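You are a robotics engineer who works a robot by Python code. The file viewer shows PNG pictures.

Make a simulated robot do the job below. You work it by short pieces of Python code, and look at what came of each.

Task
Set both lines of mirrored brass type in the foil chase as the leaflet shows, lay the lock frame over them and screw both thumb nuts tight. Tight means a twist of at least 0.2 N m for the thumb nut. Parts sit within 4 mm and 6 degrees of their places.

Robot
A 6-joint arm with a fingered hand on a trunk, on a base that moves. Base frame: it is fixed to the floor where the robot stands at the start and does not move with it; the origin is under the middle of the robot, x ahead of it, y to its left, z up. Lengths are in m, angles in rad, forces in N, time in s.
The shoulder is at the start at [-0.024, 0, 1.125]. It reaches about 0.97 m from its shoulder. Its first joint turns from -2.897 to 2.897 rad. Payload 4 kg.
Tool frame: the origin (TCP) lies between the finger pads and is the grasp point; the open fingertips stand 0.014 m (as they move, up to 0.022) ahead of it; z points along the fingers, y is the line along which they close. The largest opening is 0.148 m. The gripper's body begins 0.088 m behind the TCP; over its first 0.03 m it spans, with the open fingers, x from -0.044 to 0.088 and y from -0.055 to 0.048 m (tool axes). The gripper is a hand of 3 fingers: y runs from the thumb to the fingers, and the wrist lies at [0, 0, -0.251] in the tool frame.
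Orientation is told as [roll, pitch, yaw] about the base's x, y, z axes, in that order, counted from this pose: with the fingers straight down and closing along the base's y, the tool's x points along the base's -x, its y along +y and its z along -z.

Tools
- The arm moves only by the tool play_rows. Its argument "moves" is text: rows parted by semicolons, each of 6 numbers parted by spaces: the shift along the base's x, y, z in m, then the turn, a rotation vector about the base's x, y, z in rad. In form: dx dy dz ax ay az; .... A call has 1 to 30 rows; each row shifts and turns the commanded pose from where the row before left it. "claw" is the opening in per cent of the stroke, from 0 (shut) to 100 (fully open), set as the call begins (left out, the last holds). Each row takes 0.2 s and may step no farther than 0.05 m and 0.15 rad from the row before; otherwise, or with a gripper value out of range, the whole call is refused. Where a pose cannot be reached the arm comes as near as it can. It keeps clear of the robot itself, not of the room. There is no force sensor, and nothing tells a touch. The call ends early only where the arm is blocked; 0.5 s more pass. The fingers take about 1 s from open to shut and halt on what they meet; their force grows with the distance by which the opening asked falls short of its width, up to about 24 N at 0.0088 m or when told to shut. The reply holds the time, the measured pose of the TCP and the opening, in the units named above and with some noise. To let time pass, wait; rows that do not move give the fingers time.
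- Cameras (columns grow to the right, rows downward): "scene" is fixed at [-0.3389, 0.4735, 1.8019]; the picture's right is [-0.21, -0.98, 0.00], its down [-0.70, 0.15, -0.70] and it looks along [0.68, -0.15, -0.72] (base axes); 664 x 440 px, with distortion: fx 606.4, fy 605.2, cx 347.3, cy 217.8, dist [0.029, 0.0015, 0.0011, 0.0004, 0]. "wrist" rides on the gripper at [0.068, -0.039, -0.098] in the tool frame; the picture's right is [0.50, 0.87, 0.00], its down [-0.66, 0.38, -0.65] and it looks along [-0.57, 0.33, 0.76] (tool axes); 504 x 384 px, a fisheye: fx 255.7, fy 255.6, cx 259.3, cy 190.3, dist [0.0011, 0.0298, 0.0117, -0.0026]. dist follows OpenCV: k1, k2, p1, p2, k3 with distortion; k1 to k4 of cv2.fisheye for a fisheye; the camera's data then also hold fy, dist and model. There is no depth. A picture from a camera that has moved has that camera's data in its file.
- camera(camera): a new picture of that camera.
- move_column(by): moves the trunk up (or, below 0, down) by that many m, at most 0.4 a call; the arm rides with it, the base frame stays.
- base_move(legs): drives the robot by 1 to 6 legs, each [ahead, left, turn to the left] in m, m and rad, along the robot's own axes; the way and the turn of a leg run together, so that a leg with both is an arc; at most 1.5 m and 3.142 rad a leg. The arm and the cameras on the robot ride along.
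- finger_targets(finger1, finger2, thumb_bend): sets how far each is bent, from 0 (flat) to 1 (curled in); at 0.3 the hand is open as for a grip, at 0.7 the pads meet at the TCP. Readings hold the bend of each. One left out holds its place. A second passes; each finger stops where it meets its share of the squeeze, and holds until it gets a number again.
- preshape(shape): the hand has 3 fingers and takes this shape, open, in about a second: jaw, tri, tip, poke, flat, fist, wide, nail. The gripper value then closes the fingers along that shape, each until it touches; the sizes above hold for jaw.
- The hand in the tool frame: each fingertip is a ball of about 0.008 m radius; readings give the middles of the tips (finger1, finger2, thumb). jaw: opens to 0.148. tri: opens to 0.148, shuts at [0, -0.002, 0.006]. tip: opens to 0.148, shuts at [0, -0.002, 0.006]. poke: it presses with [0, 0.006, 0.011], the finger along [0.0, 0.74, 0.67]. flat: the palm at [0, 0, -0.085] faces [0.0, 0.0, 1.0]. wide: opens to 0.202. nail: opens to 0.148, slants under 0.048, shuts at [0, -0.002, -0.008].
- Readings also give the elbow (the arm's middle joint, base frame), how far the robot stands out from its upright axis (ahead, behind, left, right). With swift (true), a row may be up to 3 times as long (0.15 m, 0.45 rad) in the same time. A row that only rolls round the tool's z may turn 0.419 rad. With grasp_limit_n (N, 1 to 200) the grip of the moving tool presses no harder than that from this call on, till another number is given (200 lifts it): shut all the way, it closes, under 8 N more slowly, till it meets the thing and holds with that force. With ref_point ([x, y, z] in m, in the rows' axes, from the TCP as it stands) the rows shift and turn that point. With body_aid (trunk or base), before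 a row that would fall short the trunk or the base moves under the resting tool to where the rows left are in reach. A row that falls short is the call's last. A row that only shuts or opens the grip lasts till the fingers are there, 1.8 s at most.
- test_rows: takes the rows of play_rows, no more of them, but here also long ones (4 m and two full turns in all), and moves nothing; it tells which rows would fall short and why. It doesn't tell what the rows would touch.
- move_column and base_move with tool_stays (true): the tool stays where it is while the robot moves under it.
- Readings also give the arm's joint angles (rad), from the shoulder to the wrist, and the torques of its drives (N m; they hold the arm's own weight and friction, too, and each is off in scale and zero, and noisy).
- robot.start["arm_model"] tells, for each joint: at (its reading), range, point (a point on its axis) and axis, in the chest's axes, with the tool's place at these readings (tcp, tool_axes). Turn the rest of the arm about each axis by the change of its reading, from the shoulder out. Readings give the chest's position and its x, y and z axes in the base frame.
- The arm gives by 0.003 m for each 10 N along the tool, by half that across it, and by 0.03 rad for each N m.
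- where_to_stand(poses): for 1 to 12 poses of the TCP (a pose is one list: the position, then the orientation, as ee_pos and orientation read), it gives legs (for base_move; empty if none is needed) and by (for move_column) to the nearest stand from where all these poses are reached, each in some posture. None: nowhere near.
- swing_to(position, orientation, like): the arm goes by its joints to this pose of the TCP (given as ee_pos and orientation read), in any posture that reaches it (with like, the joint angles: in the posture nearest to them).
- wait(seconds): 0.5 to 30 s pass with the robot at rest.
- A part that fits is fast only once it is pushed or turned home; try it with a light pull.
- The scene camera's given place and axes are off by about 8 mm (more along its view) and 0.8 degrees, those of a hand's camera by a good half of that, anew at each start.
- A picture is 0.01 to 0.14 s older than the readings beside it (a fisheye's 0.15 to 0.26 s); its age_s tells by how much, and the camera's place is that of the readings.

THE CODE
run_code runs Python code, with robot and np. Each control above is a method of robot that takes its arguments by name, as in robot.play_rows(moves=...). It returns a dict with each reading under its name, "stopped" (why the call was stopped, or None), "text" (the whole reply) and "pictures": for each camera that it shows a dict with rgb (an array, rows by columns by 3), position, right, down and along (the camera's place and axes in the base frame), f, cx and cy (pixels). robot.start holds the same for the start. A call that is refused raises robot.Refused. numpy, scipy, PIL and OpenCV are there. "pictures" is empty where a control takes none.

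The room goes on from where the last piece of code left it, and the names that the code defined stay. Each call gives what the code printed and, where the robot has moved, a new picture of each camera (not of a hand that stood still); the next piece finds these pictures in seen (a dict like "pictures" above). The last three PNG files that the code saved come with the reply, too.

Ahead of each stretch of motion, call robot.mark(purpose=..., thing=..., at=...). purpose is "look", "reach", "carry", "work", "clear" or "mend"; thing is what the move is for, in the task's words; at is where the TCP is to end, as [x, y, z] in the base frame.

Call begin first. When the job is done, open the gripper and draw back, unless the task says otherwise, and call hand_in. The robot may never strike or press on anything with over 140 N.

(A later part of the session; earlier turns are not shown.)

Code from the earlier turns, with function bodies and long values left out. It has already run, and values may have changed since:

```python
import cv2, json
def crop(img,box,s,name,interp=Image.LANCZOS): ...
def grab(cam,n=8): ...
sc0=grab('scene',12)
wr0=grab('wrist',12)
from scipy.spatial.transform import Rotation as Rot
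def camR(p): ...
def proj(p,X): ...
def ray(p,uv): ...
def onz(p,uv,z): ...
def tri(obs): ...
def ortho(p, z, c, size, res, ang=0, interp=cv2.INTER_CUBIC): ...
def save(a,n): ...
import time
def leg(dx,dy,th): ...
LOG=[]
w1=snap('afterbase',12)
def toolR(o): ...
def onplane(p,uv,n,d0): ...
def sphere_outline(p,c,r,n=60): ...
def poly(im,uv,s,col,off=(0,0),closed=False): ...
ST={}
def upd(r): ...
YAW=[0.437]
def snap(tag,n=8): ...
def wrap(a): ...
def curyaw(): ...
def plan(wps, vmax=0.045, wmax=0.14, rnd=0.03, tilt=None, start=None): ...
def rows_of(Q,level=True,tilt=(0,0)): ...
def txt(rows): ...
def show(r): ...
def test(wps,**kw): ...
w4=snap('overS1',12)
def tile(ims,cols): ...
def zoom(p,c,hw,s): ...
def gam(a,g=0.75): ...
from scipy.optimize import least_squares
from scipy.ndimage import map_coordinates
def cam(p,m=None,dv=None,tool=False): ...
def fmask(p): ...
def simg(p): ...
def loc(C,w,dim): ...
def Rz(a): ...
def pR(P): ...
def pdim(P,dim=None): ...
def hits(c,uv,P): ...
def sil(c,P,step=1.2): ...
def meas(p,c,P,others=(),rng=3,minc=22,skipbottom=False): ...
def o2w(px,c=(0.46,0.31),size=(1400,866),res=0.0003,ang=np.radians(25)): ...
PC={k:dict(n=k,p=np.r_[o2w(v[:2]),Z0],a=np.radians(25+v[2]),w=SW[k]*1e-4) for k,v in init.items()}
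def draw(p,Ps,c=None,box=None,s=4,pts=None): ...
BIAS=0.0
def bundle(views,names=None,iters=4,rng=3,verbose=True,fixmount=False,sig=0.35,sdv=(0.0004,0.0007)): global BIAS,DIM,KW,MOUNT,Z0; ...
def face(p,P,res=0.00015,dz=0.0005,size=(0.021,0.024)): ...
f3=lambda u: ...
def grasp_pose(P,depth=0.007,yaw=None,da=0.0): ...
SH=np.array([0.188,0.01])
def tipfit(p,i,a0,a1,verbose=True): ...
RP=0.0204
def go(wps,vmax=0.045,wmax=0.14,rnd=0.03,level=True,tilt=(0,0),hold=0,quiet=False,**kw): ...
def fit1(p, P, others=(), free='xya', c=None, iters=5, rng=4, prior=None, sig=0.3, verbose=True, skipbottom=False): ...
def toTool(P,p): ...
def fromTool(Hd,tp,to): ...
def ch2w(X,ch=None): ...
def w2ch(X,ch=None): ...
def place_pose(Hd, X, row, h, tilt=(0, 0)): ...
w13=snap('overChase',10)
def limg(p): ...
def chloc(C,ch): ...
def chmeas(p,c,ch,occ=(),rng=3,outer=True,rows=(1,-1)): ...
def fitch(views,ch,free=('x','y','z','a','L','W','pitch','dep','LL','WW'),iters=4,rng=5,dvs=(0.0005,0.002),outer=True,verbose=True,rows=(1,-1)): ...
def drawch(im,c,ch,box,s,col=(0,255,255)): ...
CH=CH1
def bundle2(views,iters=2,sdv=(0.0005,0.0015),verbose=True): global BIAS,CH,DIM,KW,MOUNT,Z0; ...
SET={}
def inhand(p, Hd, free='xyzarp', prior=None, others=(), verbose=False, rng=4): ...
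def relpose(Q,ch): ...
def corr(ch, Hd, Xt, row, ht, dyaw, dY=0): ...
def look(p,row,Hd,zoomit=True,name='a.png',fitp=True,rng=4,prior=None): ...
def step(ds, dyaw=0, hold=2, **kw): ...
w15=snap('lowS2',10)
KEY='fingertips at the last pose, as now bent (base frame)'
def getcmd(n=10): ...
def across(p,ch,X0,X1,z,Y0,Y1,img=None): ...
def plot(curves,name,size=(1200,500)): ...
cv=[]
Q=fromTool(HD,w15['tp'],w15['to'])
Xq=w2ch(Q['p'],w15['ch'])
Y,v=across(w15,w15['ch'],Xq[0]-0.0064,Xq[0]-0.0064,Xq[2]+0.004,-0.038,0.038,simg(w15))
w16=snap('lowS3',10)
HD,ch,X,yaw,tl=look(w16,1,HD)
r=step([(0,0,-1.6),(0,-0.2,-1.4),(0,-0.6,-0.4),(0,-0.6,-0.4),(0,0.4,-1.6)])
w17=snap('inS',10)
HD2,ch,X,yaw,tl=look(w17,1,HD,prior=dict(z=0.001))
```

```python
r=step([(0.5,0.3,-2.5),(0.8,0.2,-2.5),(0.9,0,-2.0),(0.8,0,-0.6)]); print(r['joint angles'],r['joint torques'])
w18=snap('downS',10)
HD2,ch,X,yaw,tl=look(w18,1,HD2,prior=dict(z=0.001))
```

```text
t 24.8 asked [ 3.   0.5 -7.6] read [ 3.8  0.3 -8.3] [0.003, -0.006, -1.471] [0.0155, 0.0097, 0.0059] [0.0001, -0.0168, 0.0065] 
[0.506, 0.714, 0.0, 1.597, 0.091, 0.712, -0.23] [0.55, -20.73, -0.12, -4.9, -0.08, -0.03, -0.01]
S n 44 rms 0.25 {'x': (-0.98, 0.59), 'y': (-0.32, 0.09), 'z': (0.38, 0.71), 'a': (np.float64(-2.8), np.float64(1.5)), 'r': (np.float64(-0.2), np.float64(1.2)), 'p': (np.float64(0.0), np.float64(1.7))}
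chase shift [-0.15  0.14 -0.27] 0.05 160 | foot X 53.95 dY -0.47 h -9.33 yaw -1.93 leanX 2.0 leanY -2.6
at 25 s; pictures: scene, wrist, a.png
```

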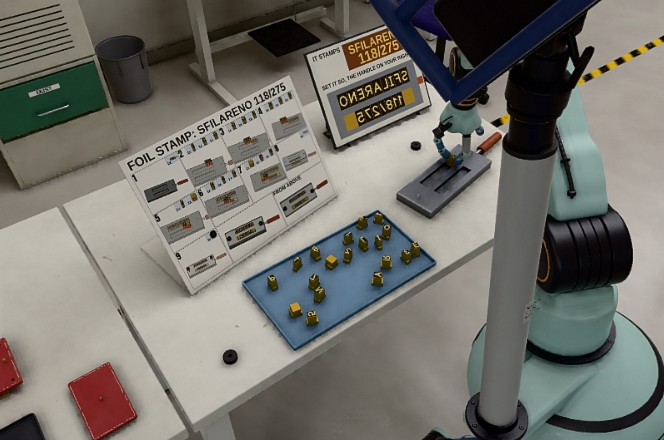

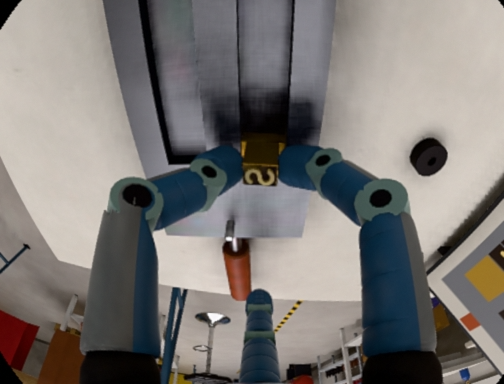

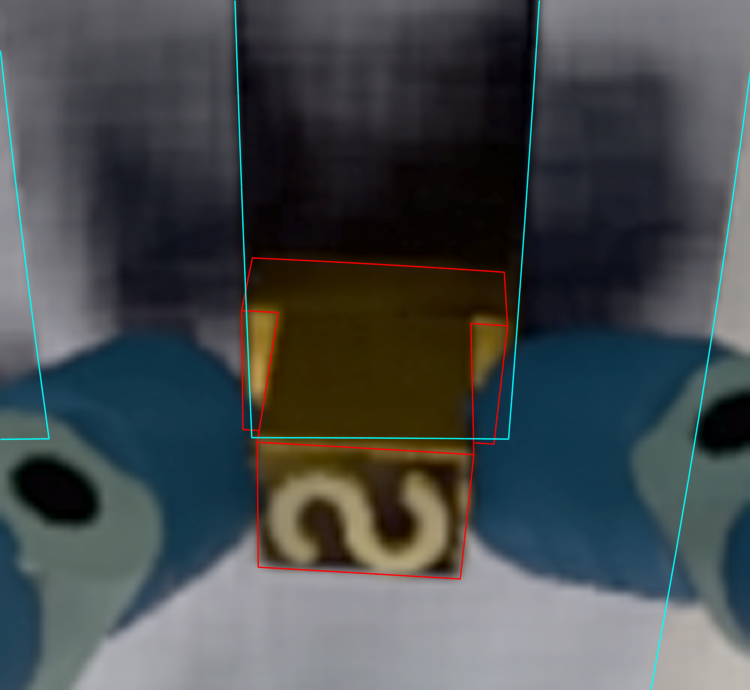

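```python
robot.mark(purpose='clear',thing='brass type S',at=ST['ee_pos'])
r=upd(robot.finger_targets(finger1=0.615,thumb_bend=0.615,finger2=0.0)); show(r)
def seated(p,Hd,X,row,verbose=True,name='a.png'):
    P=dict(n=Hd['n'],w=Hd['w'],dH=Hd['dH'],p=ch2w((X,row*CH['pitch']/2,-CH['dep'])),a=CH['a'])
    oth=[O for O in SET.values() if O['n']!=P['n']]; p['occ']=[P]+oth; p['present']=[]
    ch=fitch([p],CH,free=('x','y','z','a'),dvs=None,rng=5,verbose=False); p['ch']=ch
    # move the camera so that the chase sits at its mapped place
    dR=Rz(CH['a']-ch['a']); c=cam(p); c['position']=dR@(c['position']-ch['o'])+CH['o']
    for k in('right','down','along'): c[k]=dR@c[k]
    P=fit1(p,P,oth,free='xya',c=c,prior=dict(x=.002,y=.002,a=.02),verbose=verbose); Xc=w2ch(P['p'])
    print('seated',P['n'],'X %.2f dY %.2f yaw %.1f'%(Xc[0]*1e3,(Xc[1]-row*CH['pitch']/2)*1e3,np.degrees(wrap(P['a']-CH['a']))))
    if name:
        box=(200,90,325,215); im=draw(p,[P],c=c,box=box,s=5); save(drawch(im,c,CH,box,5),name)
    return P
w19=snap('relS',8)
SET['S']=seated(w19,HD,0.054,1)
```

```text
t 26.0 pos [0.7447, -0.0288, 0.8625] ori [0.003, -0.006, -1.471] bend [0.61, 0.0, 0.61] tips [[0.0212, 0.0122, 0.0054], [-0.0978, 0.0563, -0.0143], [0.0012, -0.0249, 0.0066]] q [0.506, 0.714, 0.0, 1.597, 0.091, 0.712, -0.23]  
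S n 99 rms 0.31 {'x': (-0.81, 0.06), 'y': (1.24, 0.07), 'a': (np.float64(-0.7), np.float64(0.6))}
seated S X 52.52 dY 0.07 yaw -0.7
at 26 s; pictures: scene, wrist, a.png
```

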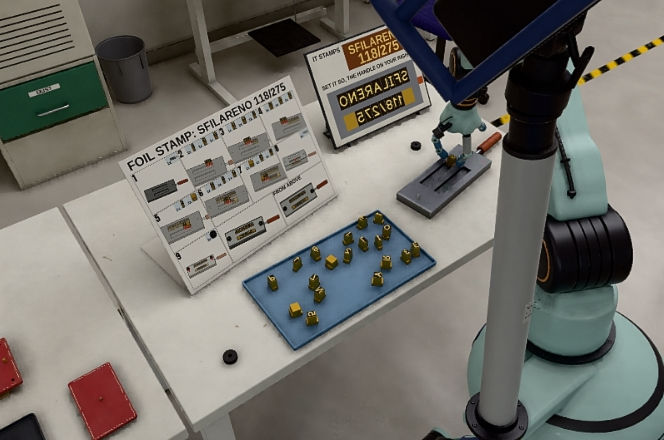

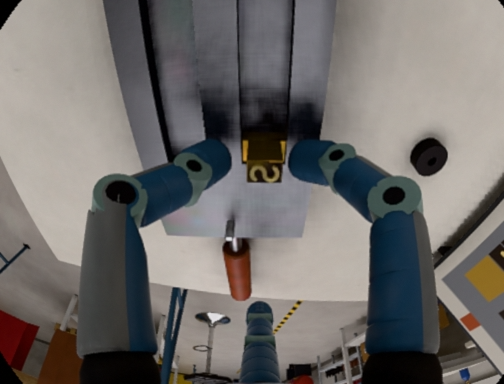

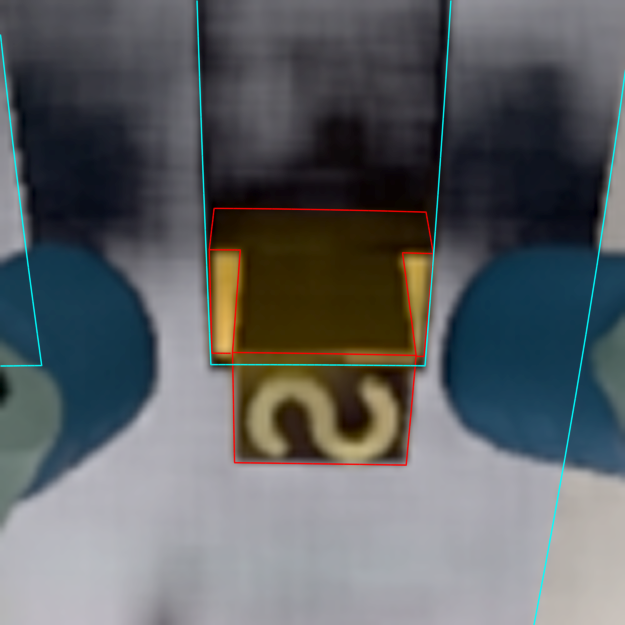

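```python
c0,c1,c4=cam(wr0),cam(w1),cam(w4)
BR=tri([(c0,f3((797,696))),(c1,f3((583,439))),(c4,f3((256,356)))])[0]; BL=tri([(c1,f3((1103,609))),(c4,f3((948,799)))])[0]
# calibrate the scene camera on the type
sc0['present']=[k for k in PC if k!='S']
def scfit(p,pts):
    def f(v): return np.r_[np.concatenate([proj(cam(p,dv=v*0.01),X)-u for X,u in pts])/0.5,v[:3]/0.6,v[3:]/1.0]
    s=least_squares(f,np.zeros(6)); return s.x*0.01,np.std(s.fun[:-6])*.5
top=lambda k:PC[k]['p']+(0,0,pdim(PC[k])[3])
b6=lambda u:np.array(u)/6+(230,190)-.5; c6=lambda u:np.array(u)/6+(330,20)-.5; s24=lambda u:np.array(u)/2.4-.5
pts=[(top('Q1'),b6((607,413))),(top('Q2'),b6((391,701))),(top('O'),b6((941,224))),(top('5'),b6((490,743))),(top('P'),b6((250,526))),(top('8'),b6((511,353))),(top('E'),b6((1113,328))),(top('A'),b6((888,508))),(BR,s24((809,468))),(BL,s24((460,707))),
 (ch2w((-.125,-.05,0)),c6((606,1157))),(ch2w((-.125,.05,0)),c6((400,1043))),(ch2w((.125,.05,0)),c6((773,744))),(ch2w((.125,-.05,0)),c6((971,853)))]
SDV,e=scfit(sc0,pts); print(SDV.round(4),e); sc0['dv']=SDV
TR,e1=tri([(c1,f3((452,914))),(cam(sc0),s24((696,181)))]); TL,e2=tri([(c1,f3((1063,997))),(cam(sc0),s24((285,390)))]); print(BR,BL,TR,e1,TL,e2)
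def quadpts(A,B,C_,D,n=60):
    s,t=np.meshgrid(np.linspace(0,1,n),np.linspace(0,1,n)); s=s.ravel()[:,None];t=t.ravel()[:,None]
    return (A*(1-s)+B*s)*(1-t)+(D*(1-s)+C_*s)*t
from scipy.spatial import cKDTree
LEAF=cKDTree(quadpts(BR,BL,TL,TR,120))
def handsph(r1=0.025,f2=(0.113,-0.0143)):
    S_=[]
    for e,r_,z in(((.866,.5),r1,.006),((0,-1),r1,.006),((-.866,.5),*f2)):
        e=np.r_[e,0.]; t=e*r_+(0,0,z)
        kn=(e*0.056+(0,0,-0.047)) if r_<0.06 else (e*(0.036+(r_-0.036)*0.45)+(0,0,-0.09+(z+0.09)*0.45))
        d=(kn-t)/np.linalg.norm(kn-t); t=t+d*0.0035
        for s in np.linspace(0,1,12): S_.append(np.r_[t+(kn-t)*s,0.0105+0.001*s,r_>0.06])
        for s in np.linspace(0,1,6): S_.append(np.r_[kn+(e*0.04+(0,0,-.095)-kn)*s,0.012,r_>0.06])
    S_+= [np.r_[0,0,-0.115,0.055,2],np.r_[0.075,-0.043,-0.11,0.03,2],np.r_[0,0,-0.19,0.04,2],np.r_[0,0,-0.251,0.055,2]]
    return np.array(S_)
def boxd(X,P):
    L=(X-P['p'])@pR(P); dm=pdim(P); o=[]
    for hy,h in((dm[0]/2,dm[3]),(dm[1]/2,dm[2])):
        q=abs(L-(0,0,h/2))-(P['w']/2,hy,h/2); o.append(np.linalg.norm(np.maximum(q,0),axis=1)+np.minimum(q.max(1),0))
    return np.minimum(*o)
def clear(T,obs,r1=0.025,f2=(0.113,-0.0143),tilt=(0,0)):
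    S_=handsph(r1,f2); X=S_[:,:3]@toolR([tilt[0],tilt[1],T[3]]).T+T[:3]; out=[]
    for O in obs:
        d=boxd(X,O)-S_[:,3]; out.append((round(d.min()*1000,1),O['n'],int(S_[d.argmin(),4])))
    d=LEAF.query(X)[0]-S_[:,3]; out.append((round(d.min()*1000,1),'leaf',int(S_[d.argmin(),4])))
    return [(float(a),b,c) for a,b,c in sorted(out)[:2]]
ORDER=['S','F','I','L','A','R','E','N','O','Q1','1b','1a','8','/','2','7','5','Q2']
left=[k for k in PC if k!='S']
for k in ORDER[1:]:
    left.remove(k)
    for flip in((0,np.pi) if k in('I','O','N','/','Q1','Q2') else (0,)):
        P=dict(PC[k],a=PC[k]['a']+flip); G=grasp_pose(P,depth=0.008 if k[0]!='Q' else 0.0045)
        beta=np.arctan2(G[1]-SH[1],G[0]-SH[0])
        print(k,'flip' if flip else '','psi',round(np.degrees(G[3])),'j7',round(np.degrees(beta-G[3])-93),'w',round(P['w']*1000,1),clear(G,[PC[j] for j in left]))
```

```text
[ 0.0001  0.0022  0.01   -0.0085 -0.0091  0.0077] 0.570843598142315
[0.70044183 0.27206703 0.82786259] [0.46896243 0.62508343 0.82388047] [0.8246166  0.35500876 1.08979518] [array([ 0.3, -0.3]), array([ 0. , -0.3])] [0.59398963 0.70559631 1.08913961] [array([ 0.3, -0.7]), array([-0.2, -0.9])]
F  psi -1 j7 -62 w 12.3 [(-5.3, '1b', 0), (5.2, 'leaf', 1)]
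I  psi -108 j7 46 w 9.2 [(9.8, 'R', 0), (12.1, 'O', 0)]
I flip psi 72 j7 -132 w 9.2 [(5.5, 'O', 0), (10.5, 'Q1', 1)]
L  psi 84 j7 -140 w 11.9 [(2.3, '/', 0), (18.7, '7', 1)]
A  psi -48 j7 -1 w 15.0 [(6.1, 'O', 1), (33.0, 'R', 0)]
R  psi -223 j7 169 w 13.7 [(3.0, '3', 0), (25.2, 'E', 0)]
E  psi 64 j7 -130 w 12.5 [(9.7, '3', 0), (17.9, '2', 1)]
N  psi 14 j7 -49 w 13.6 [(12.2, '5', 0), (14.6, '7', 0)]
N flip psi -166 j7 132 w 13.6 [(5.8, '7', 0), (13.1, 'Q2', 0)]
O  psi -149 j7 83 w 15.7 [(4.1, '1b', 0), (47.5, '/', 0)]
O flip psi 31 j7 -95 w 15.7 [(13.2, '1b', 0), (36.2, '3', 0)]
Q1  psi 5 j7 -51 w 18.5 [(-6.4, '2', 0), (16.0, '7', 0)]
Q1 flip psi -175 j7 129 w 18.5 [(4.2, '2', 0), (18.8, '7', 0)]
1b  psi -61 j7 -8 w 9.0 [(53.4, '/', 0), (72.6, '3', 0)]
1a  psi -168 j7 127 w 9.0 [(7.2, '8', 0), (18.7, 'P', 0)]
8  psi -94 j7 47 w 12.5 [(21.1, '/', 1), (29.5, '7', 0)]
/  psi -14 j7 -43 w 10.2 [(16.8, '2', 0), (20.3, 'leaf', 1)]
/ flip psi -194 j7 139 w 10.2 [(25.3, '2', 0), (69.7, '3', 1)]
2  psi -152 j7 101 w 12.9 [(22.9, '3', 1), (45.1, '7', 0)]
7  psi 12 j7 -50 w 12.3 [(26.5, 'Q2', 0), (42.2, '5', 0)]
5  psi 152 j7 -177 w 13.2 [(5.3, 'Q2', 0), (79.4, 'P', 0)]
Q2  psi -19 j7 -10 w 18.5 [(22.8, 'P', 1), (75.4, 'leaf', 1)]
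Q2 flip psi -199 j7 172 w 18.5 [(54.3, 'P', 0), (137.2, 'leaf', 2)]
at 26 s; pictures: none, as the robot has not moved
```

```python
AM=robot.start['arm_model']; JP=np.array(AM['point']); JA=np.array(AM['axis']); JQ=np.array(AM['at']); JR=np.array(AM['range']); IDX=[0,1,3,4,5,6]
def chest(): 
    R=np.array(ST['chest axes']).T; u,_,vt=np.linalg.svd(R); return np.array(ST['chest position']),u@vt
def fk(q,ch=None,allp=False):
    R=np.eye(3);t=np.zeros(3); pts=[]
    for i in IDX:
        pts.append(R@JP[i]+t)
        Ri=Rot.from_rotvec(JA[i]/np.linalg.norm(JA[i])*(q[i]-JQ[i])).as_matrix(); t=R@(JP[i]-Ri@JP[i])+t; R=R@Ri
    cp,cR=ch or chest()
    if allp: return np.array(pts)@cR.T+cp
    return cp+cR@(R@np.array(AM['tcp'])+t),cR@R@np.array(AM['tool_axes']).T
def ik(T,q0=None,tilt=(0,0),ch=None):
    q0=np.array(ST['joint angles'] if q0 is None else q0,float); Rt=toolR([tilt[0],tilt[1],T[3]])
    def f(v):
        q=q0.copy(); q[IDX]=v; p,R=fk(q,ch); return np.r_[p-T[:3],0.2*Rot.from_matrix(R@Rt.T).as_rotvec()]
    s=least_squares(f,q0[IDX]); q=q0.copy(); q[IDX]=s.x; return q,np.linalg.norm(s.fun)
def ikpath(wps,q0=None,start=None,tilt=(0,0)):
    Q=plan(wps,start=start); q=q0; out=[]
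    for T in Q: q,e=ik(T,q,tilt); out.append(q)
    return np.array(out)
p_,R_=fk(ST['joint angles']); print(p_,ST['ee_pos'],Rot.from_matrix(R_@np.diag([-1,1,-1])).as_euler('xyz'))
for k in ORDER[1:]:
    G=grasp_pose(PC[k]); print(k,round(np.degrees(G[3])),np.degrees(ikpath([G])[-1][IDX]).round(0))
for X in(0.03,0.041):
    T=np.r_[ch2w((X-0.0102,0.021,0.018)),np.radians(-264.5)]; print(np.degrees(ikpath([T])[-1][IDX]).round(1))
P=dict(PC['F'],a=PC['F']['a']+np.pi); G=grasp_pose(P,depth=0.008); print(np.degrees(G[3]),clear(G,[PC[j] for j in PC if j not in('S','F')]))
```

```text
[ 0.74424997 -0.02754745  0.86221993] [0.7447, -0.0288, 0.8625] [ 0.00372873 -0.00533401 -1.47367702]
F -1 [ -5.  32. 111.  -1.  29. -58.]
I -108 [ -6.  25. 127.  -2.  20.  51.]
L 84 [ -12.   28.  122.   -4.   23. -133.]
A -48 [-19.  22. 137. -10.  14.  11.]
R -223 [-14.  22. 137.  -7.  14. 179.]
E 64 [  -2.   21.  138.   -1.   13. -126.]
N 14 [-33.  30. 119. -10.  25. -37.]
O -149 [ -2.  26. 126.  -1.  21.  87.]
Q1 5 [-21.  31. 115.  -6.  26. -43.]
1b -61 [  1.  30. 115.   0.  27.  -5.]
1a -168 [-27.  34. 107.  -7.  32. 135.]
8 -94 [-21.  33. 110.  -5.  30.  54.]
/ -14 [-12.  31. 114.  -3.  28. -37.]
2 -152 [-17.  27. 123.  -6.  22. 109.]
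7 12 [-30.  31. 114.  -8.  28. -40.]
5 152 [ -43.   29.  122.  -13.   24. -162.]
Q2 -19 [-39.  34. 113. -10.  28.   2.]
[ 25.5  37.8  97.2   5.3  38.2 170.1]
[ 26.5  38.6  95.7   5.4  39.1 169.1]
-180.58127205110642 [(3.9, '1b', 0), (5.7, '3', 1)]
at 26 s; pictures: none, as the robot has not moved
```

```python
def tt(rows):
    r=robot.test_rows(moves=txt(rows)); return np.array(r[KEY]) if KEY in r else r
print(tt([np.r_[0,0,0.2,0,0,0],np.r_[0,0,0,np.pi/2,0,0],np.r_[0,0,0,np.pi/2,0,0]]))
def getcmd(n=6):
    # the tips turned about the commanded TCP show where it stands
    o=[]
    for k in range(n):
        d=(k+0.5)/n*0.001-0.0005; s=np.r_[d,d,d,0,0,0]
        A=tt([s])-d; B=tt([s,np.r_[0,0,0,0,0,1.0]])-d; C=tt([s,np.r_[0,0,0,0.6,0,0]])-d; o.append((A,B,C))
    A,B,C=np.mean(o,0); R1=Rot.from_rotvec([0,0,1.0]).as_matrix(); R2=Rot.from_rotvec([0.6,0,0]).as_matrix()
    M=np.vstack([np.eye(3)-R1]*3+[np.eye(3)-R2]*3); b=np.r_[(B-A@R1.T).ravel(),(C-A@R2.T).ravel()]
    c=np.linalg.lstsq(M,b,rcond=None)[0]
    return c,(A-c)@toolR(ST['orientation'])
t0=time.time(); print(getcmd(10),time.time()-t0,ST['ee_pos'],ST['fingertips'])
```

```text
[[ 0.753 -0.05   1.069]
 [ 0.808  0.064  1.048]
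 [ 0.719 -0.026  1.069]]
(array([ 0.7433802 , -0.02828037,  0.8626883 ]), array([[ 2.10171448e-02,  1.20529825e-02,  5.79849127e-03],
       [-9.83134982e-02,  5.54500910e-02, -1.36557781e-02],
       [ 7.67126760e-06, -2.50252974e-02,  5.91331726e-03]])) 5.533124685287476 [0.7447, -0.0288, 0.8625] [[0.0212, 0.0122, 0.0054], [-0.0978, 0.0563, -0.0143], [0.0012, -0.0249, 0.0066]]
at 26 s; pictures: scene, wrist
```

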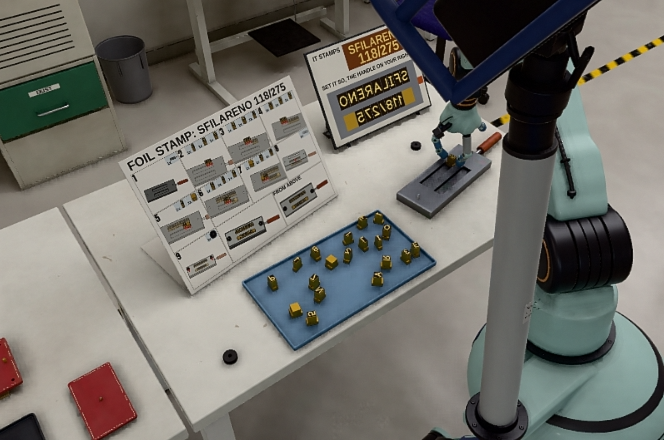

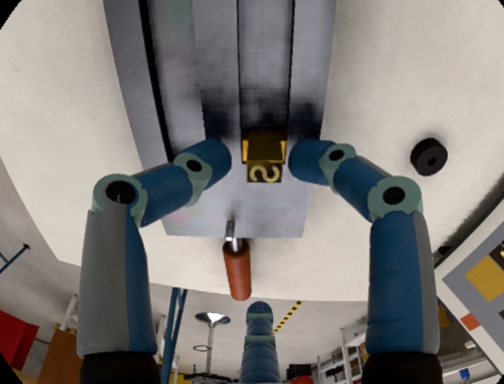

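```python
CMD=dict(p=np.array([0.7434,-0.0283,0.8627]),R=Rot.from_euler('xyz',[0.003,-0.004,-1.471]),yaw=-1.471)
HIST=[]
def play(rows,**kw):
    for i in range(0,len(rows),30):
        rr=[np.round(x,5) for x in rows[i:i+30]]; r=upd(robot.play_rows(moves=txt(rr),**kw))
        for x in rr:
            CMD['p']=CMD['p']+x[:3]; CMD['R']=Rot.from_rotvec(x[3:])*CMD['R']; CMD['yaw']+=wrap(CMD['R'].as_euler('xyz')[2]-CMD['yaw'])
        if r['stopped']:
            print('STOPPED',r['text']); CMD['p']=getcmd()[0]; break
    YAW[0]=CMD['yaw']; curyaw(); HIST.append((CMD['p'].copy(),CMD['R'].as_euler('xyz'),r['ee_pos'],r['orientation'],r['joint angles']))
    return r
def cmd4(): return np.r_[CMD['p'],CMD['yaw']]
def mkrows(wps,vmax=0.045,wmax=0.14,rnd=0.03,tilt=(0,0),hold=0):
    # tilt: small turn about the base's x and y, laid over the upright pose
    Q=plan(wps,vmax,wmax,rnd,start=cmd4()); n=len(Q)-1
    t0=(CMD['R']*Rot.from_euler('z',-CMD['yaw'])).as_rotvec(); t1=np.r_[tilt,0.]
    Rs=[Rot.from_rotvec(t0+(t1-t0)*i/n)*Rot.from_euler('z',Q[i,3]) for i in range(n+1)]
    return [np.r_[Q[i+1,:3]-Q[i,:3],(Rs[i+1]*Rs[i].inv()).as_rotvec()] for i in range(n)]+[np.zeros(6)]*hold
def go(wps,vmax=0.045,wmax=0.14,rnd=0.03,tilt=(0,0),hold=0,check=True,**kw):
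    rows=mkrows(wps,vmax,wmax,rnd,tilt,hold)
    if check:
        t=robot.test_rows(moves=txt(rows[:30]))['text']
        if not t.startswith('every row'): raise RuntimeError(t)
    r=play(rows,**kw)
    print('t',r['clock'],'pos',r['ee_pos'],'ori',r['orientation'],'read-cmd',((np.array(r['ee_pos'])-CMD['p'])*1000).round(1),'q',np.degrees(r['joint angles'])[IDX].round(0))
    return r
def step(ds,dyaw=0,hold=2,**kw):
    rows=[np.r_[Rz(CH['a']-np.pi/2)@(np.array(d,float)/1000),0,0,dyaw/len(ds)] for d in ds]+[np.zeros(6)]*hold
    r=play(rows,**kw); print('t',r['clock'],'asked',np.sum(ds,0).round(2),'tips',r['fingertips'][0],r['fingertips'][2],'tau',r['joint torques'][1],r['joint torques'][3]); return r
PCEN=np.array([RP/2*0.866,-RP/4,0.006])
def tohover(k,flip=False,yaw=None,tilt=(0,0),hover=0.032,depth=None,via=None,zt=0.905):
    global G,CUR
    P=dict(PC[k],a=PC[k]['a']+np.pi*flip); depth=depth or (0.008 if k[0]!='Q' else 0.0045)
    G=grasp_pose(P,depth=depth)
    if yaw is not None: G[3]=np.radians(yaw)+wrap(G[3]-np.radians(yaw))
    CUR=dict(k=k,flip=flip,depth=depth,tilt=tilt)
    robot.mark(purpose='reach',thing='brass type '+NAME(k),at=G[:3].round(4).tolist())
    c=cmd4(); up=c.copy(); up[2]=zt; H_=G+(0,0,hover,0); H2=H_.copy(); H2[2]=max(zt,H_[2]+0.001)
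    return go([up]+(via or [])+[H2,H_],rnd=0.018,hold=2,tilt=tilt)
def NAME(k): return {'Q1':'blank','Q2':'blank','1a':'1','1b':'1'}.get(k,k)
def tray(): return [P for k,P in PC.items() if not P.get('gone')]
def aim(name='a.png'):
    global G
    k=CUR['k']; p=snap('hover'+k,8); p['present']=[P['n'] for P in tray()]
    P=fit1(p,PC[k],tray(),rng=5); CUR['P']=P
    Pf=dict(P,a=P['a']+np.pi*CUR['flip']); psi=Pf['a']-np.radians(120); dy=wrap(psi-curyaw())
    o=ST['orientation']; Rn=Rz(dy)@toolR(o)
    d=P['p']+(0,0,pdim(P)[3]-CUR['depth'])-Rn@PCEN-p['tp']
    G=np.r_[CMD['p']+d,CMD['yaw']+dy]; print('shift',(d*1000).round(1),'dyaw',round(np.degrees(dy),1))
    if name: save(draw(p,[P],box=(180,70,340,200),s=4),name)
    return p
r=tohover('F',flip=True,yaw=-180)
p=aim()
```

```text
t 29.7 pos [0.5762, 0.2358, 0.8858] ori [0.001, 0.005, 3.129] read-cmd [-0.5  0.1 -1.2] q [ -5.  26. 116.  -2.  30. 122.]
F n 108 rms 0.2 {'x': (0.41, 0.07), 'y': (1.62, 0.06), 'a': (np.float64(-0.0), np.float64(0.6))}
shift [  0.8   1.6 -30.9] dyaw 0.1
at 30 s; pictures: scene, wrist, a.png
```

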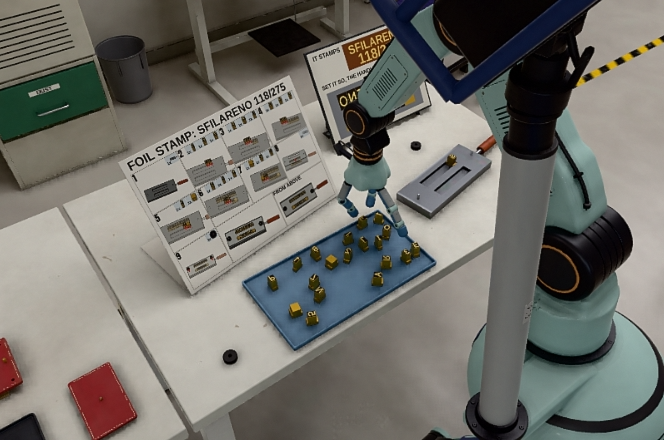

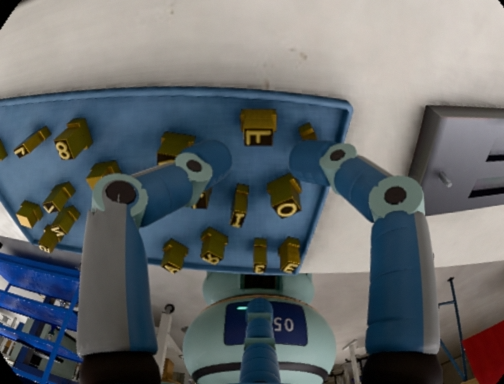

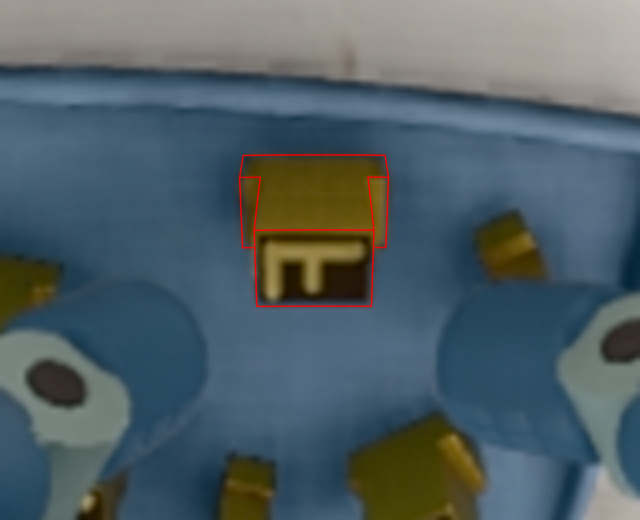

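```python
def grip(b=0.653,name='a.png',bt=None):
    global HD
    k=CUR['k']; go([G],vmax=0.02,tilt=CUR['tilt'])
    r=upd(robot.finger_targets(finger1=b,thumb_bend=bt or b)); print(r['fingertips'],r['bend'],r['width'])
    p=snap('pinch'+k,8); PC[k]['gone']=True; p['present']=[P['n'] for P in tray()]
    P=fit1(p,CUR['P'],tray(),rng=5); p['occ']=[P]; HD=toTool(P,p)
    print('in hand a,b,z',(np.array([HD['p']@(-.866,.5,0),HD['p']@(.5,.866,0),HD['p'][2]])*1000).round(1))
    if name: save(draw(p,[P],box=(200,100,325,205),s=5),name)
    return p
p=grip()
```

```text
t 30.7 pos [0.5788, 0.2371, 0.8561] ori [0.001, 0.005, 3.129] read-cmd [ 1.3 -0.2 -0. ] q [ -5.  30. 115.  -2.  27. 123.]
[[0.0152, 0.0088, 0.0068], [-0.0955, 0.0547, -0.012], [0.0004, -0.0183, 0.0063]] [0.65, 0.05, 0.65] 0.0154
F n 85 rms 0.19 {'x': (-0.36, 0.07), 'y': (-1.52, 0.07), 'a': (np.float64(-0.7), np.float64(0.5))}
in hand a,b,z [-7.7  0.1 26.9]
at 32 s; pictures: scene, wrist, a.png
```

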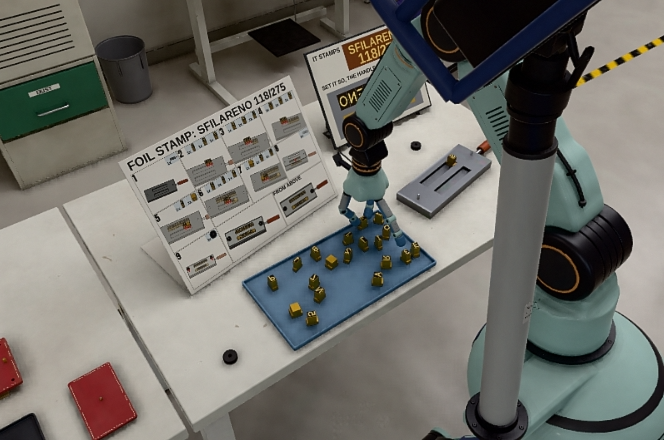

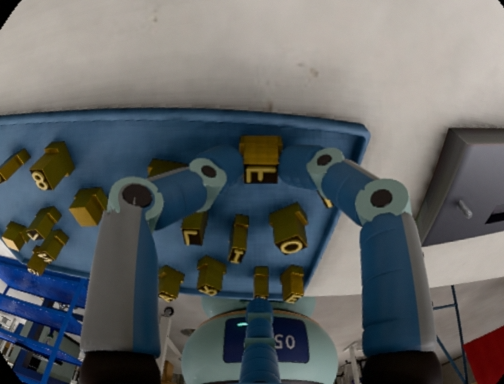

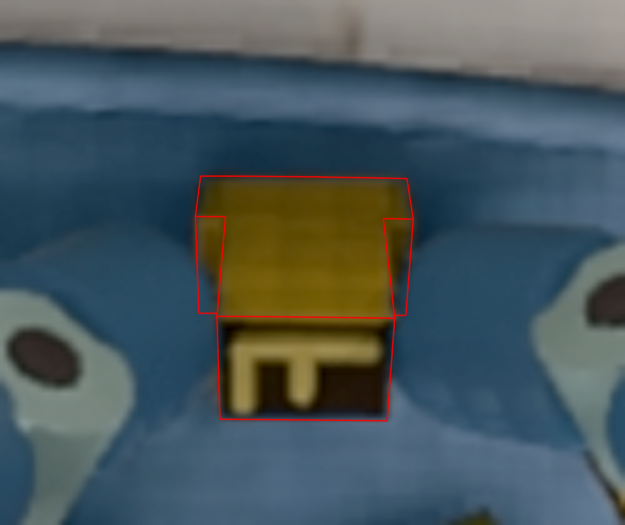

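```python
RP=0.0224; PCEN=np.array([RP/2*0.866,-RP/4,0.006])
OFFC=np.array([0.0012,0.0003,-0.0005])   # actual minus commanded, at the chase
def place_pose(Hd,X,row,h,psi0=-85,tilt=(0,0)):
    psi=np.radians(psi0)
    for i in range(3):
        Q=fromTool(Hd,(0,0,0),[0,0,psi]); psi+=wrap(2*(CH['a']-Q['a']))/2
    Q=fromTool(Hd,(0,0,0),[0,0,psi])
    assert abs(wrap(Q['a']-CH['a']))<0.1 or Hd['n'] in('I','O','N','/','Q1','Q2'),'upside down'
    return np.r_[ch2w((X,row*CH['pitch']/2,h))-Q['p']-OFFC,psi]
def carry(X,row,h=0.005,psi0=-85,zt=0.91,dY=0,via=None,name='a.png'):
    global HD,ch,XX,yaw,tl
    T=place_pose(HD,X,row,h,psi0); T[:3]+=Rz(CH['a']-np.pi/2)@(0,dY,0); CUR.update(row=row)
    robot.mark(purpose='carry',thing='brass type '+NAME(CUR['k']),at=(T[:3]-(0,0,h+0.009)).round(4).tolist())
    up=cmd4(); up[2]=zt; T2=T.copy(); T2[2]=max(zt,T[2]+0.001)
    rows=mkrows([up]+(via or [])+[T2,T],rnd=0.015)
    go([up]+(via or [])+[T2,T],rnd=0.012,hold=2)
    return see(name)
def see(name='a.png',prior=None,rng=4):
    global HD,ch,XX,yaw,tl
    p=snap('low'+CUR['k'],10); HD,ch,XX,yaw,tl=look(p,CUR['row'],HD,name=name,zoomit=bool(name),prior=prior,rng=rng)
    print('actual-cmd',((p['tp']-(ch['o']-CH['o'])-CMD['p'])*1000).round(1)); return p
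p=carry(0.029,1,psi0=-264)
```

```text
t 35.4 pos [0.722, 0.0049, 0.8781] ori [-0.008, 0.0, 1.673] read-cmd [ 1.8 -0.7 -1.2] q [ 26.  36.  97.   5.  39. 170.]
F n 48 rms 0.24 {'x': (-0.38, 0.33), 'y': (0.09, 0.13), 'z': (0.23, 0.37), 'a': (np.float64(2.2), np.float64(1.4)), 'r': (np.float64(2.7), np.float64(0.8)), 'p': (np.float64(0.6), np.float64(0.6))}
chase shift [ 1.82 -0.34 -0.86] -0.07 196 | foot X 29.04 dY -0.72 h 5.42 yaw 1.84 leanX -0.7 leanY 2.1
actual-cmd [ 1.   1.  -0.4]
at 35 s; pictures: scene, wrist, a.png
```

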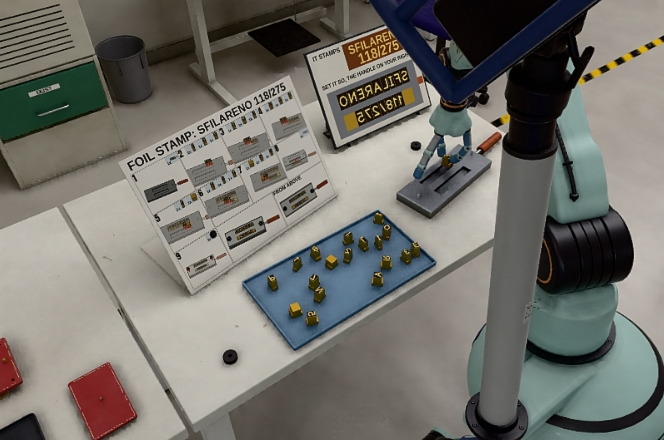

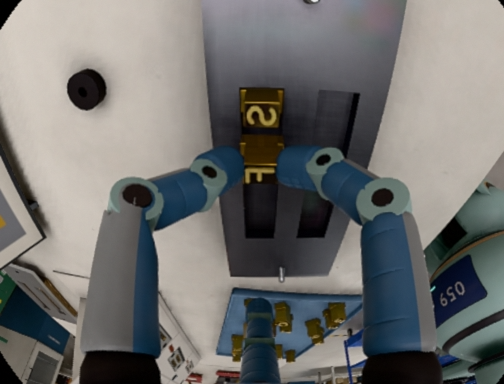

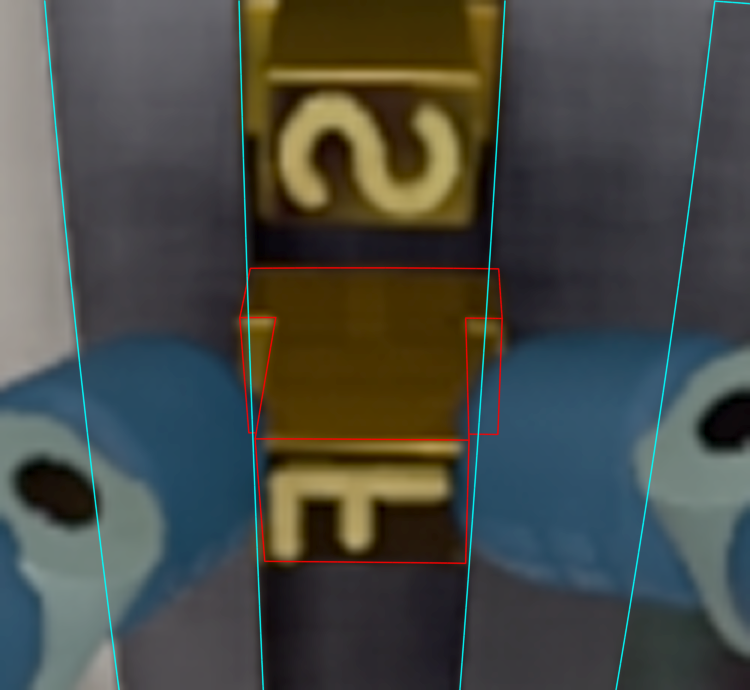

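```python
def simg2(p):
    if 'simg2' not in p:
        a=p['rgb'].astype(np.float32); p['simg2']=np.minimum(a[...,2]-0.85*a[...,0],45)
    return p['simg2']
def topline(p,c,P):
    # slope of the top edge that faces the camera
    o=(c['position']-P['p'])@pR(P); sx=np.sign(o[0]); n=17
    C=np.c_[np.full(n,sx),np.linspace(-.8,.8,n),np.zeros(n),np.zeros(n),np.ones(n)]
    uv=proj(c,loc(C,P['w'],pdim(P))@pR(P).T+P['p']); t=np.arange(-4,4.01,0.2)
    s=np.mean([map_coordinates(limg(p),[uv[:,1:2]+t,uv[:,:1]+0*t+d],order=1) for d in(-.7,0,.7)],0)
    g=s[:,6:]-s[:,:-6]; tg=t[3:-3]; best=None
    for sg in(1,-1):
        m=np.percentile(g*sg,35,axis=0)*(tg>-2.5)*(tg<(1.6 if sg>0 else 2.6)); j=m.argmax()
        if best is None or m[j]*(1.5 if sg>0 else 1)>best[0]: best=(m[j]*(1.5 if sg>0 else 1),sg,j)
    _,sg,j=best; w=np.maximum(g*sg,0)*(abs(tg-tg[j])<1.3); w=np.maximum(w-0.4*w.max(1,keepdims=True),0); ok=w.sum(1)>0
    off=(w@tg)[ok]/w.sum(1)[ok]
    return C[ok],uv[ok]+np.c_[0*off,off],best[0],sg
def fit1(p,P,others=(),free='xya',c=None,iters=5,rng=4,prior=None,sig=0.3,verbose=True,skipbottom=False,top=False):
    c=cam(p) if c is None else c; P=dict(P); P['p']=P['p'].copy(); P['tilt']=P.get('tilt',np.zeros(3)).copy(); P0=dict(P)
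    pr=dict(x=.01,y=.01,z=.003,a=.3,r=.1,p=.1,w=.0005); pr.update(prior or {})
    def mk(v):
        d=dict(zip(free,v*np.array([pr[k] for k in free]))); Q=dict(P0)
        Q['a']=P0['a']+d.get('a',0); Q['tilt']=P0['tilt']+(d.get('r',0),d.get('p',0),0); Q['w']=P0['w']+d.get('w',0)
        g=np.array([0,0,pdim(P0)[3]-0.006])
        Q['p']=P0['p']+pR(P0)@g+(d.get('x',0),d.get('y',0),d.get('z',0))-pR(Q)@g
        return Q
    v=np.zeros(len(free)); oth=[O for O in others if O['n']!=P['n']]
    pp=dict(p,simg=simg2(p),fm=fmask(p)) if top else p
    for it in range(iters):
        C,uv,N=meas(pp,c,P,oth,rng=rng if it<iters-2 else 2,skipbottom=skipbottom,minc=14 if top else 22)
        if len(C)<8: print('few points',P['n']); return P
        TL=topline(p,c,P) if top and it>0 else None
        def f(v):
            Q=mk(v); e=(((proj(c,loc(C,Q['w'],pdim(Q))@pR(Q).T+Q['p'])-uv)*N).sum(1)+BIAS)/(sig*(1.4 if top else 1))
            out=np.sign(e)*np.sqrt(2*np.log1p(e*e/2))*0.5
            if TL is not None and TL[2]>6:
                e=(proj(c,loc(TL[0],Q['w'],pdim(Q))@pR(Q).T+Q['p'])-TL[1])[:,1]; e=(e-e.mean())/0.12; out=np.r_[out,np.sign(e)*np.sqrt(2*np.log1p(e*e/2))]
            return np.r_[out,v]
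        s=least_squares(f,v,x_scale=0.05); v=s.x; P=mk(v)
    sd=np.sqrt(np.diag(np.linalg.inv(s.jac.T@s.jac)))*np.array([pr[k] for k in free]); P['pts']=uv if TL is None else np.vstack([uv,TL[1]]); p['pts']=P['pts']
    if verbose: print(P['n'],'n',len(C),'rms %.2f'%(np.std(s.fun[:len(C)])*2*sig),' '.join('%s %.2f(%.2f)'%((k,a*1e3,b*1e3) if k in 'xyzw' else (k,np.degrees(a),np.degrees(b))) for k,a,b in zip(free,v*np.array([pr[k] for k in free]),sd)),('top %.0f %d'%TL[2:]) if TL is not None else '')
    return P
def inhand(p,Hd,free='xyzarp',prior=None,others=(),verbose=False,rng=4):
    A=Rz(-np.pi/6)@np.diag([-1,1,-1.]); ct=cam(p,tool=True); c=dict(ct); c['position']=A@ct['position']
    for k in('right','down','along'): c[k]=A@ct[k]
    R=A@Hd['R']; a=np.arctan2(R[1,1],R[0,1])
    P=dict(n=Hd['n'],w=Hd['w'],dH=Hd['dH'],p=A@Hd['p'],a=a,tilt=Rot.from_matrix(R@Rz(a-np.pi/2).T).as_rotvec())
    pr=dict(x=.003,y=.003,z=.0004,a=.06,r=.06,p=.03); pr.update(prior or {})
    Rt=toolR(p['to']); oth=[]
    for O in others:
        Ro=A@Rt.T@pR(O); ao=np.arctan2(Ro[1,1],Ro[0,1]); oth.append(dict(O,p=A@Rt.T@(O['p']-p['tp']),a=ao,tilt=Rot.from_matrix(Ro@Rz(ao-np.pi/2).T).as_rotvec()))
    P=fit1(p,P,oth,free=free,c=c,rng=rng,prior=pr,verbose=verbose,top=True)
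    return dict(Hd,R=A.T@pR(P),p=A.T@P['p'])
def look(p,row,Hd,zoomit=True,name='a.png',fitp=True,rng=4,prior=None):
    oth=list(SET.values())
    if fitp: Hd=inhand(p,Hd,others=oth,verbose=True,rng=rng,prior=prior)
    Q=fromTool(Hd,p['tp'],p['to']); p['occ']=[Q]+oth; p['present']=[]
    ch=fitch([p],CH,free=('x','y','z','a'),dvs=None,rng=5,verbose=False)
    X,yaw,tl=relpose(Q,ch); p['ch']=ch
    print('chase shift',(w2ch(ch['o'])*1000).round(2),round(np.degrees(ch['a']-CH['a']),2),len(p['chpts']),'| foot X %.2f dY %.2f h %.2f yaw %.2f leanX %.1f leanY %.1f'%(X[0]*1e3,(X[1]-row*CH['pitch']/2)*1e3,X[2]*1e3,np.degrees(yaw),*np.degrees(tl)))
    if zoomit:
        box=(210,100,315,205); im=draw(p,[Q],box=box,s=6,pts=p.get('pts')); save(drawch(im,cam(p),ch,box,6),name)
    return Hd,ch,X,yaw,tl
pp=[q for q in LOG if q['tag']=='pinchF'][-1]; HD0=toTool(pp['occ'][0],pp)
HD,ch,XX,yaw,tl=look(p,1,HD0)
```

```text
F n 82 rms 0.23 x -0.21(0.32) y 0.17(0.16) z 0.16(0.37) a 0.92(0.59) r 2.30(0.75) p 1.05(0.55) top 38 -1
chase shift [ 1.82 -0.34 -0.86] -0.07 196 | foot X 29.03 dY -0.66 h 5.34 yaw 0.58 leanX -1.1 leanY 1.7
at 35 s; pictures: a.png
```

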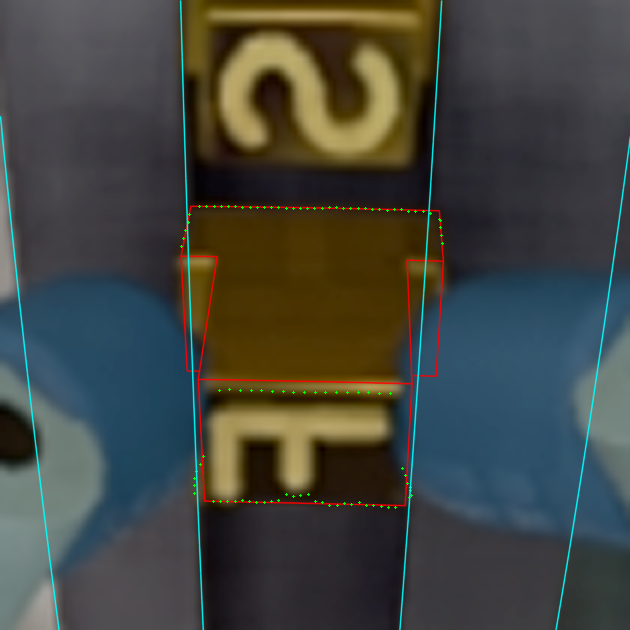

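```python
def dip(dX=0,name='a.png',bias=0.6,s=None):
    s=s or np.sign(tl[1]); dY=(XX[1]-CUR['row']*CH['pitch']/2)*1000; h=XX[2]*1000
    c=-s*bias-dY; n=max(1,int(round((h+0.0)/2.5))); dy=-yaw if abs(yaw)>np.radians(0.7) else 0
    ds=[(dX/n,c/n,-(h-0.3)/n)]*n+[(0,s*0.2,-1.4),(0,s*0.6,-0.4),(0,s*0.6,-0.4),(0,-s*0.6,-1.8)]
    rows=[np.r_[Rz(CH['a']-np.pi/2)@(np.array(d,float)/1000),0,0,0] for d in ds]+[np.zeros(6)]
    if dy:
        off=fromTool(HD,(0,0,0),ST['orientation'])['p']
        for x in rows[:n]: x[5]=dy/n; x[:3]-=np.cross([0,0,dy/n],off)
    r=play(rows); print('t',r['clock'],'asked',np.sum(ds,0).round(2),'dyaw',round(np.degrees(dy),1),'tips',r['fingertips'][0],r['fingertips'][2],'tau',r['joint torques'][1],r['joint torques'][3])
    return see(name,prior=dict(z=0.001))
p=dip()
```

```text
t 37.1 asked [ 0.    0.86 -9.04] dyaw 0.0 tips [0.0155, 0.0077, 0.0047] [0.0006, -0.0174, 0.0062] tau -19.53 -4.69
F n 51 rms 0.29 x 0.17(0.61) y -0.14(0.15) z 0.50(0.75) a 0.33(0.61) r -0.24(0.76) p -1.33(1.09) top 49 1
chase shift [ 0.85 -0.47 -0.88] -0.01 199 | foot X 26.85 dY -0.39 h -2.25 yaw 0.99 leanX 0.3 leanY 1.5
actual-cmd [-0.6  1.7  0.6]
at 37 s; pictures: scene, wrist, a.png
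```

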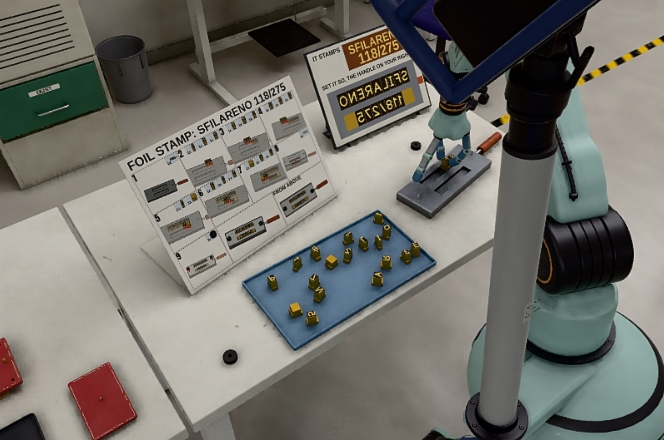

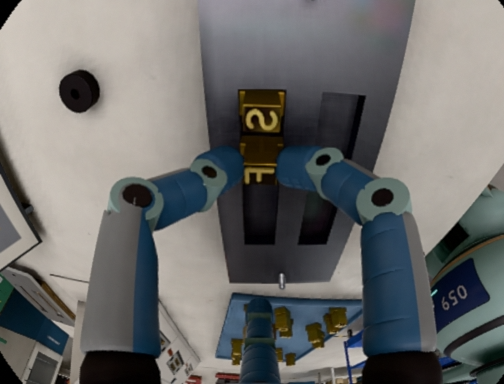

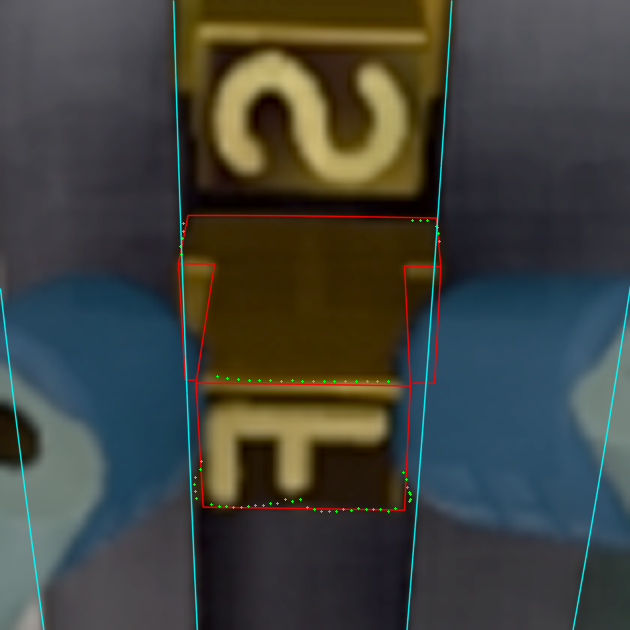

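```python
r=step([(2,0.1,-2.5),(3.5,0.1,-2.3),(4,0,-0.8),(3.2,0,0),(1.6,0,-0.4),(0.6,0,-0.6)],hold=1)
p=see(prior=dict(z=0.001))
```

```text
t 38.5 asked [14.9  0.2 -6.6] tips [0.0155, 0.0077, 0.0047] [0.0006, -0.0174, 0.0062] tau -20.48 -4.99
F n 48 rms 0.37 x 0.23(0.73) y 0.21(0.15) z 0.24(0.85) a 7.22(0.69) r 1.07(0.76) p -0.10(1.71) top 9 -1
chase shift [ 0.49 -0.43 -0.75] -0.12 208 | foot X 41.29 dY -1.30 h -8.03 yaw 8.21 leanX 0.4 leanY 2.6
actual-cmd [-1.1  1.5  1.2]
at 39 s; pictures: scene, wrist, a.png
```

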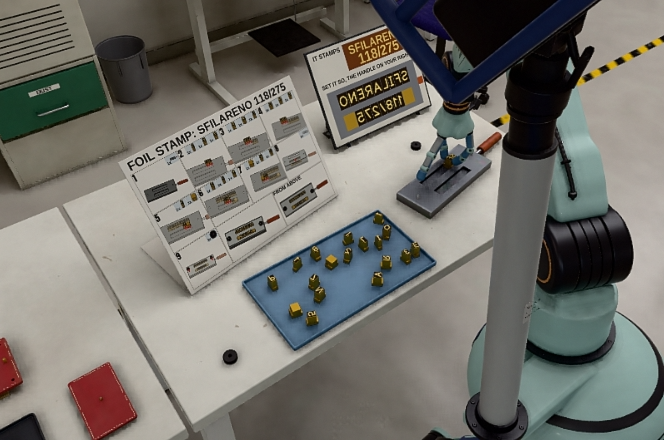

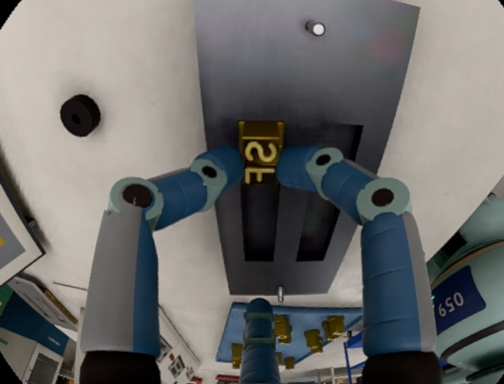

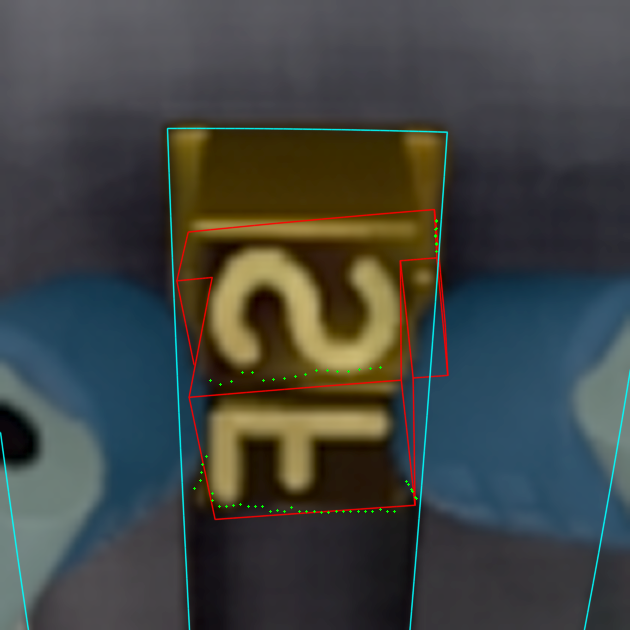

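```python
def release(X,b=0.615,name='b.png',bt=None):
    k=CUR['k']; robot.mark(purpose='clear',thing='brass type '+NAME(k),at=ST['ee_pos'])
    r=upd(robot.finger_targets(finger1=b,thumb_bend=bt or b,finger2=0.0)); print(r['bend'],r['fingertips'][1])
    p=snap('rel'+k,8); SET[k]=seated(p,HD,X,CUR['row'],name=name); return p
SET['S']['p']=ch2w((0.054,0.021,-CH['dep']))
p=release(0.0414)
r=tohover('I')
p=aim()
```

```text
[0.61, 0.05, 0.61] [-0.0955, 0.0547, -0.012]
F n 60 rms 0.37 x -0.25(0.10) y 0.81(0.12) a 0.13(0.84) 
seated F X 40.60 dY 0.26 yaw 0.1
t 44.4 pos [0.5197, 0.2074, 0.8857] ori [-0.002, 0.003, -1.88] read-cmd [-1.3 -2.4 -1.3] q [ -6.  21. 127.  -1.  24.  50.]
I n 98 rms 0.25 x -1.00(0.08) y -0.59(0.08) a 1.03(0.69) 
shift [  0.5   1.8 -30.8] dyaw 1.2
at 44 s; pictures: scene, wrist, b.png, a.png
```

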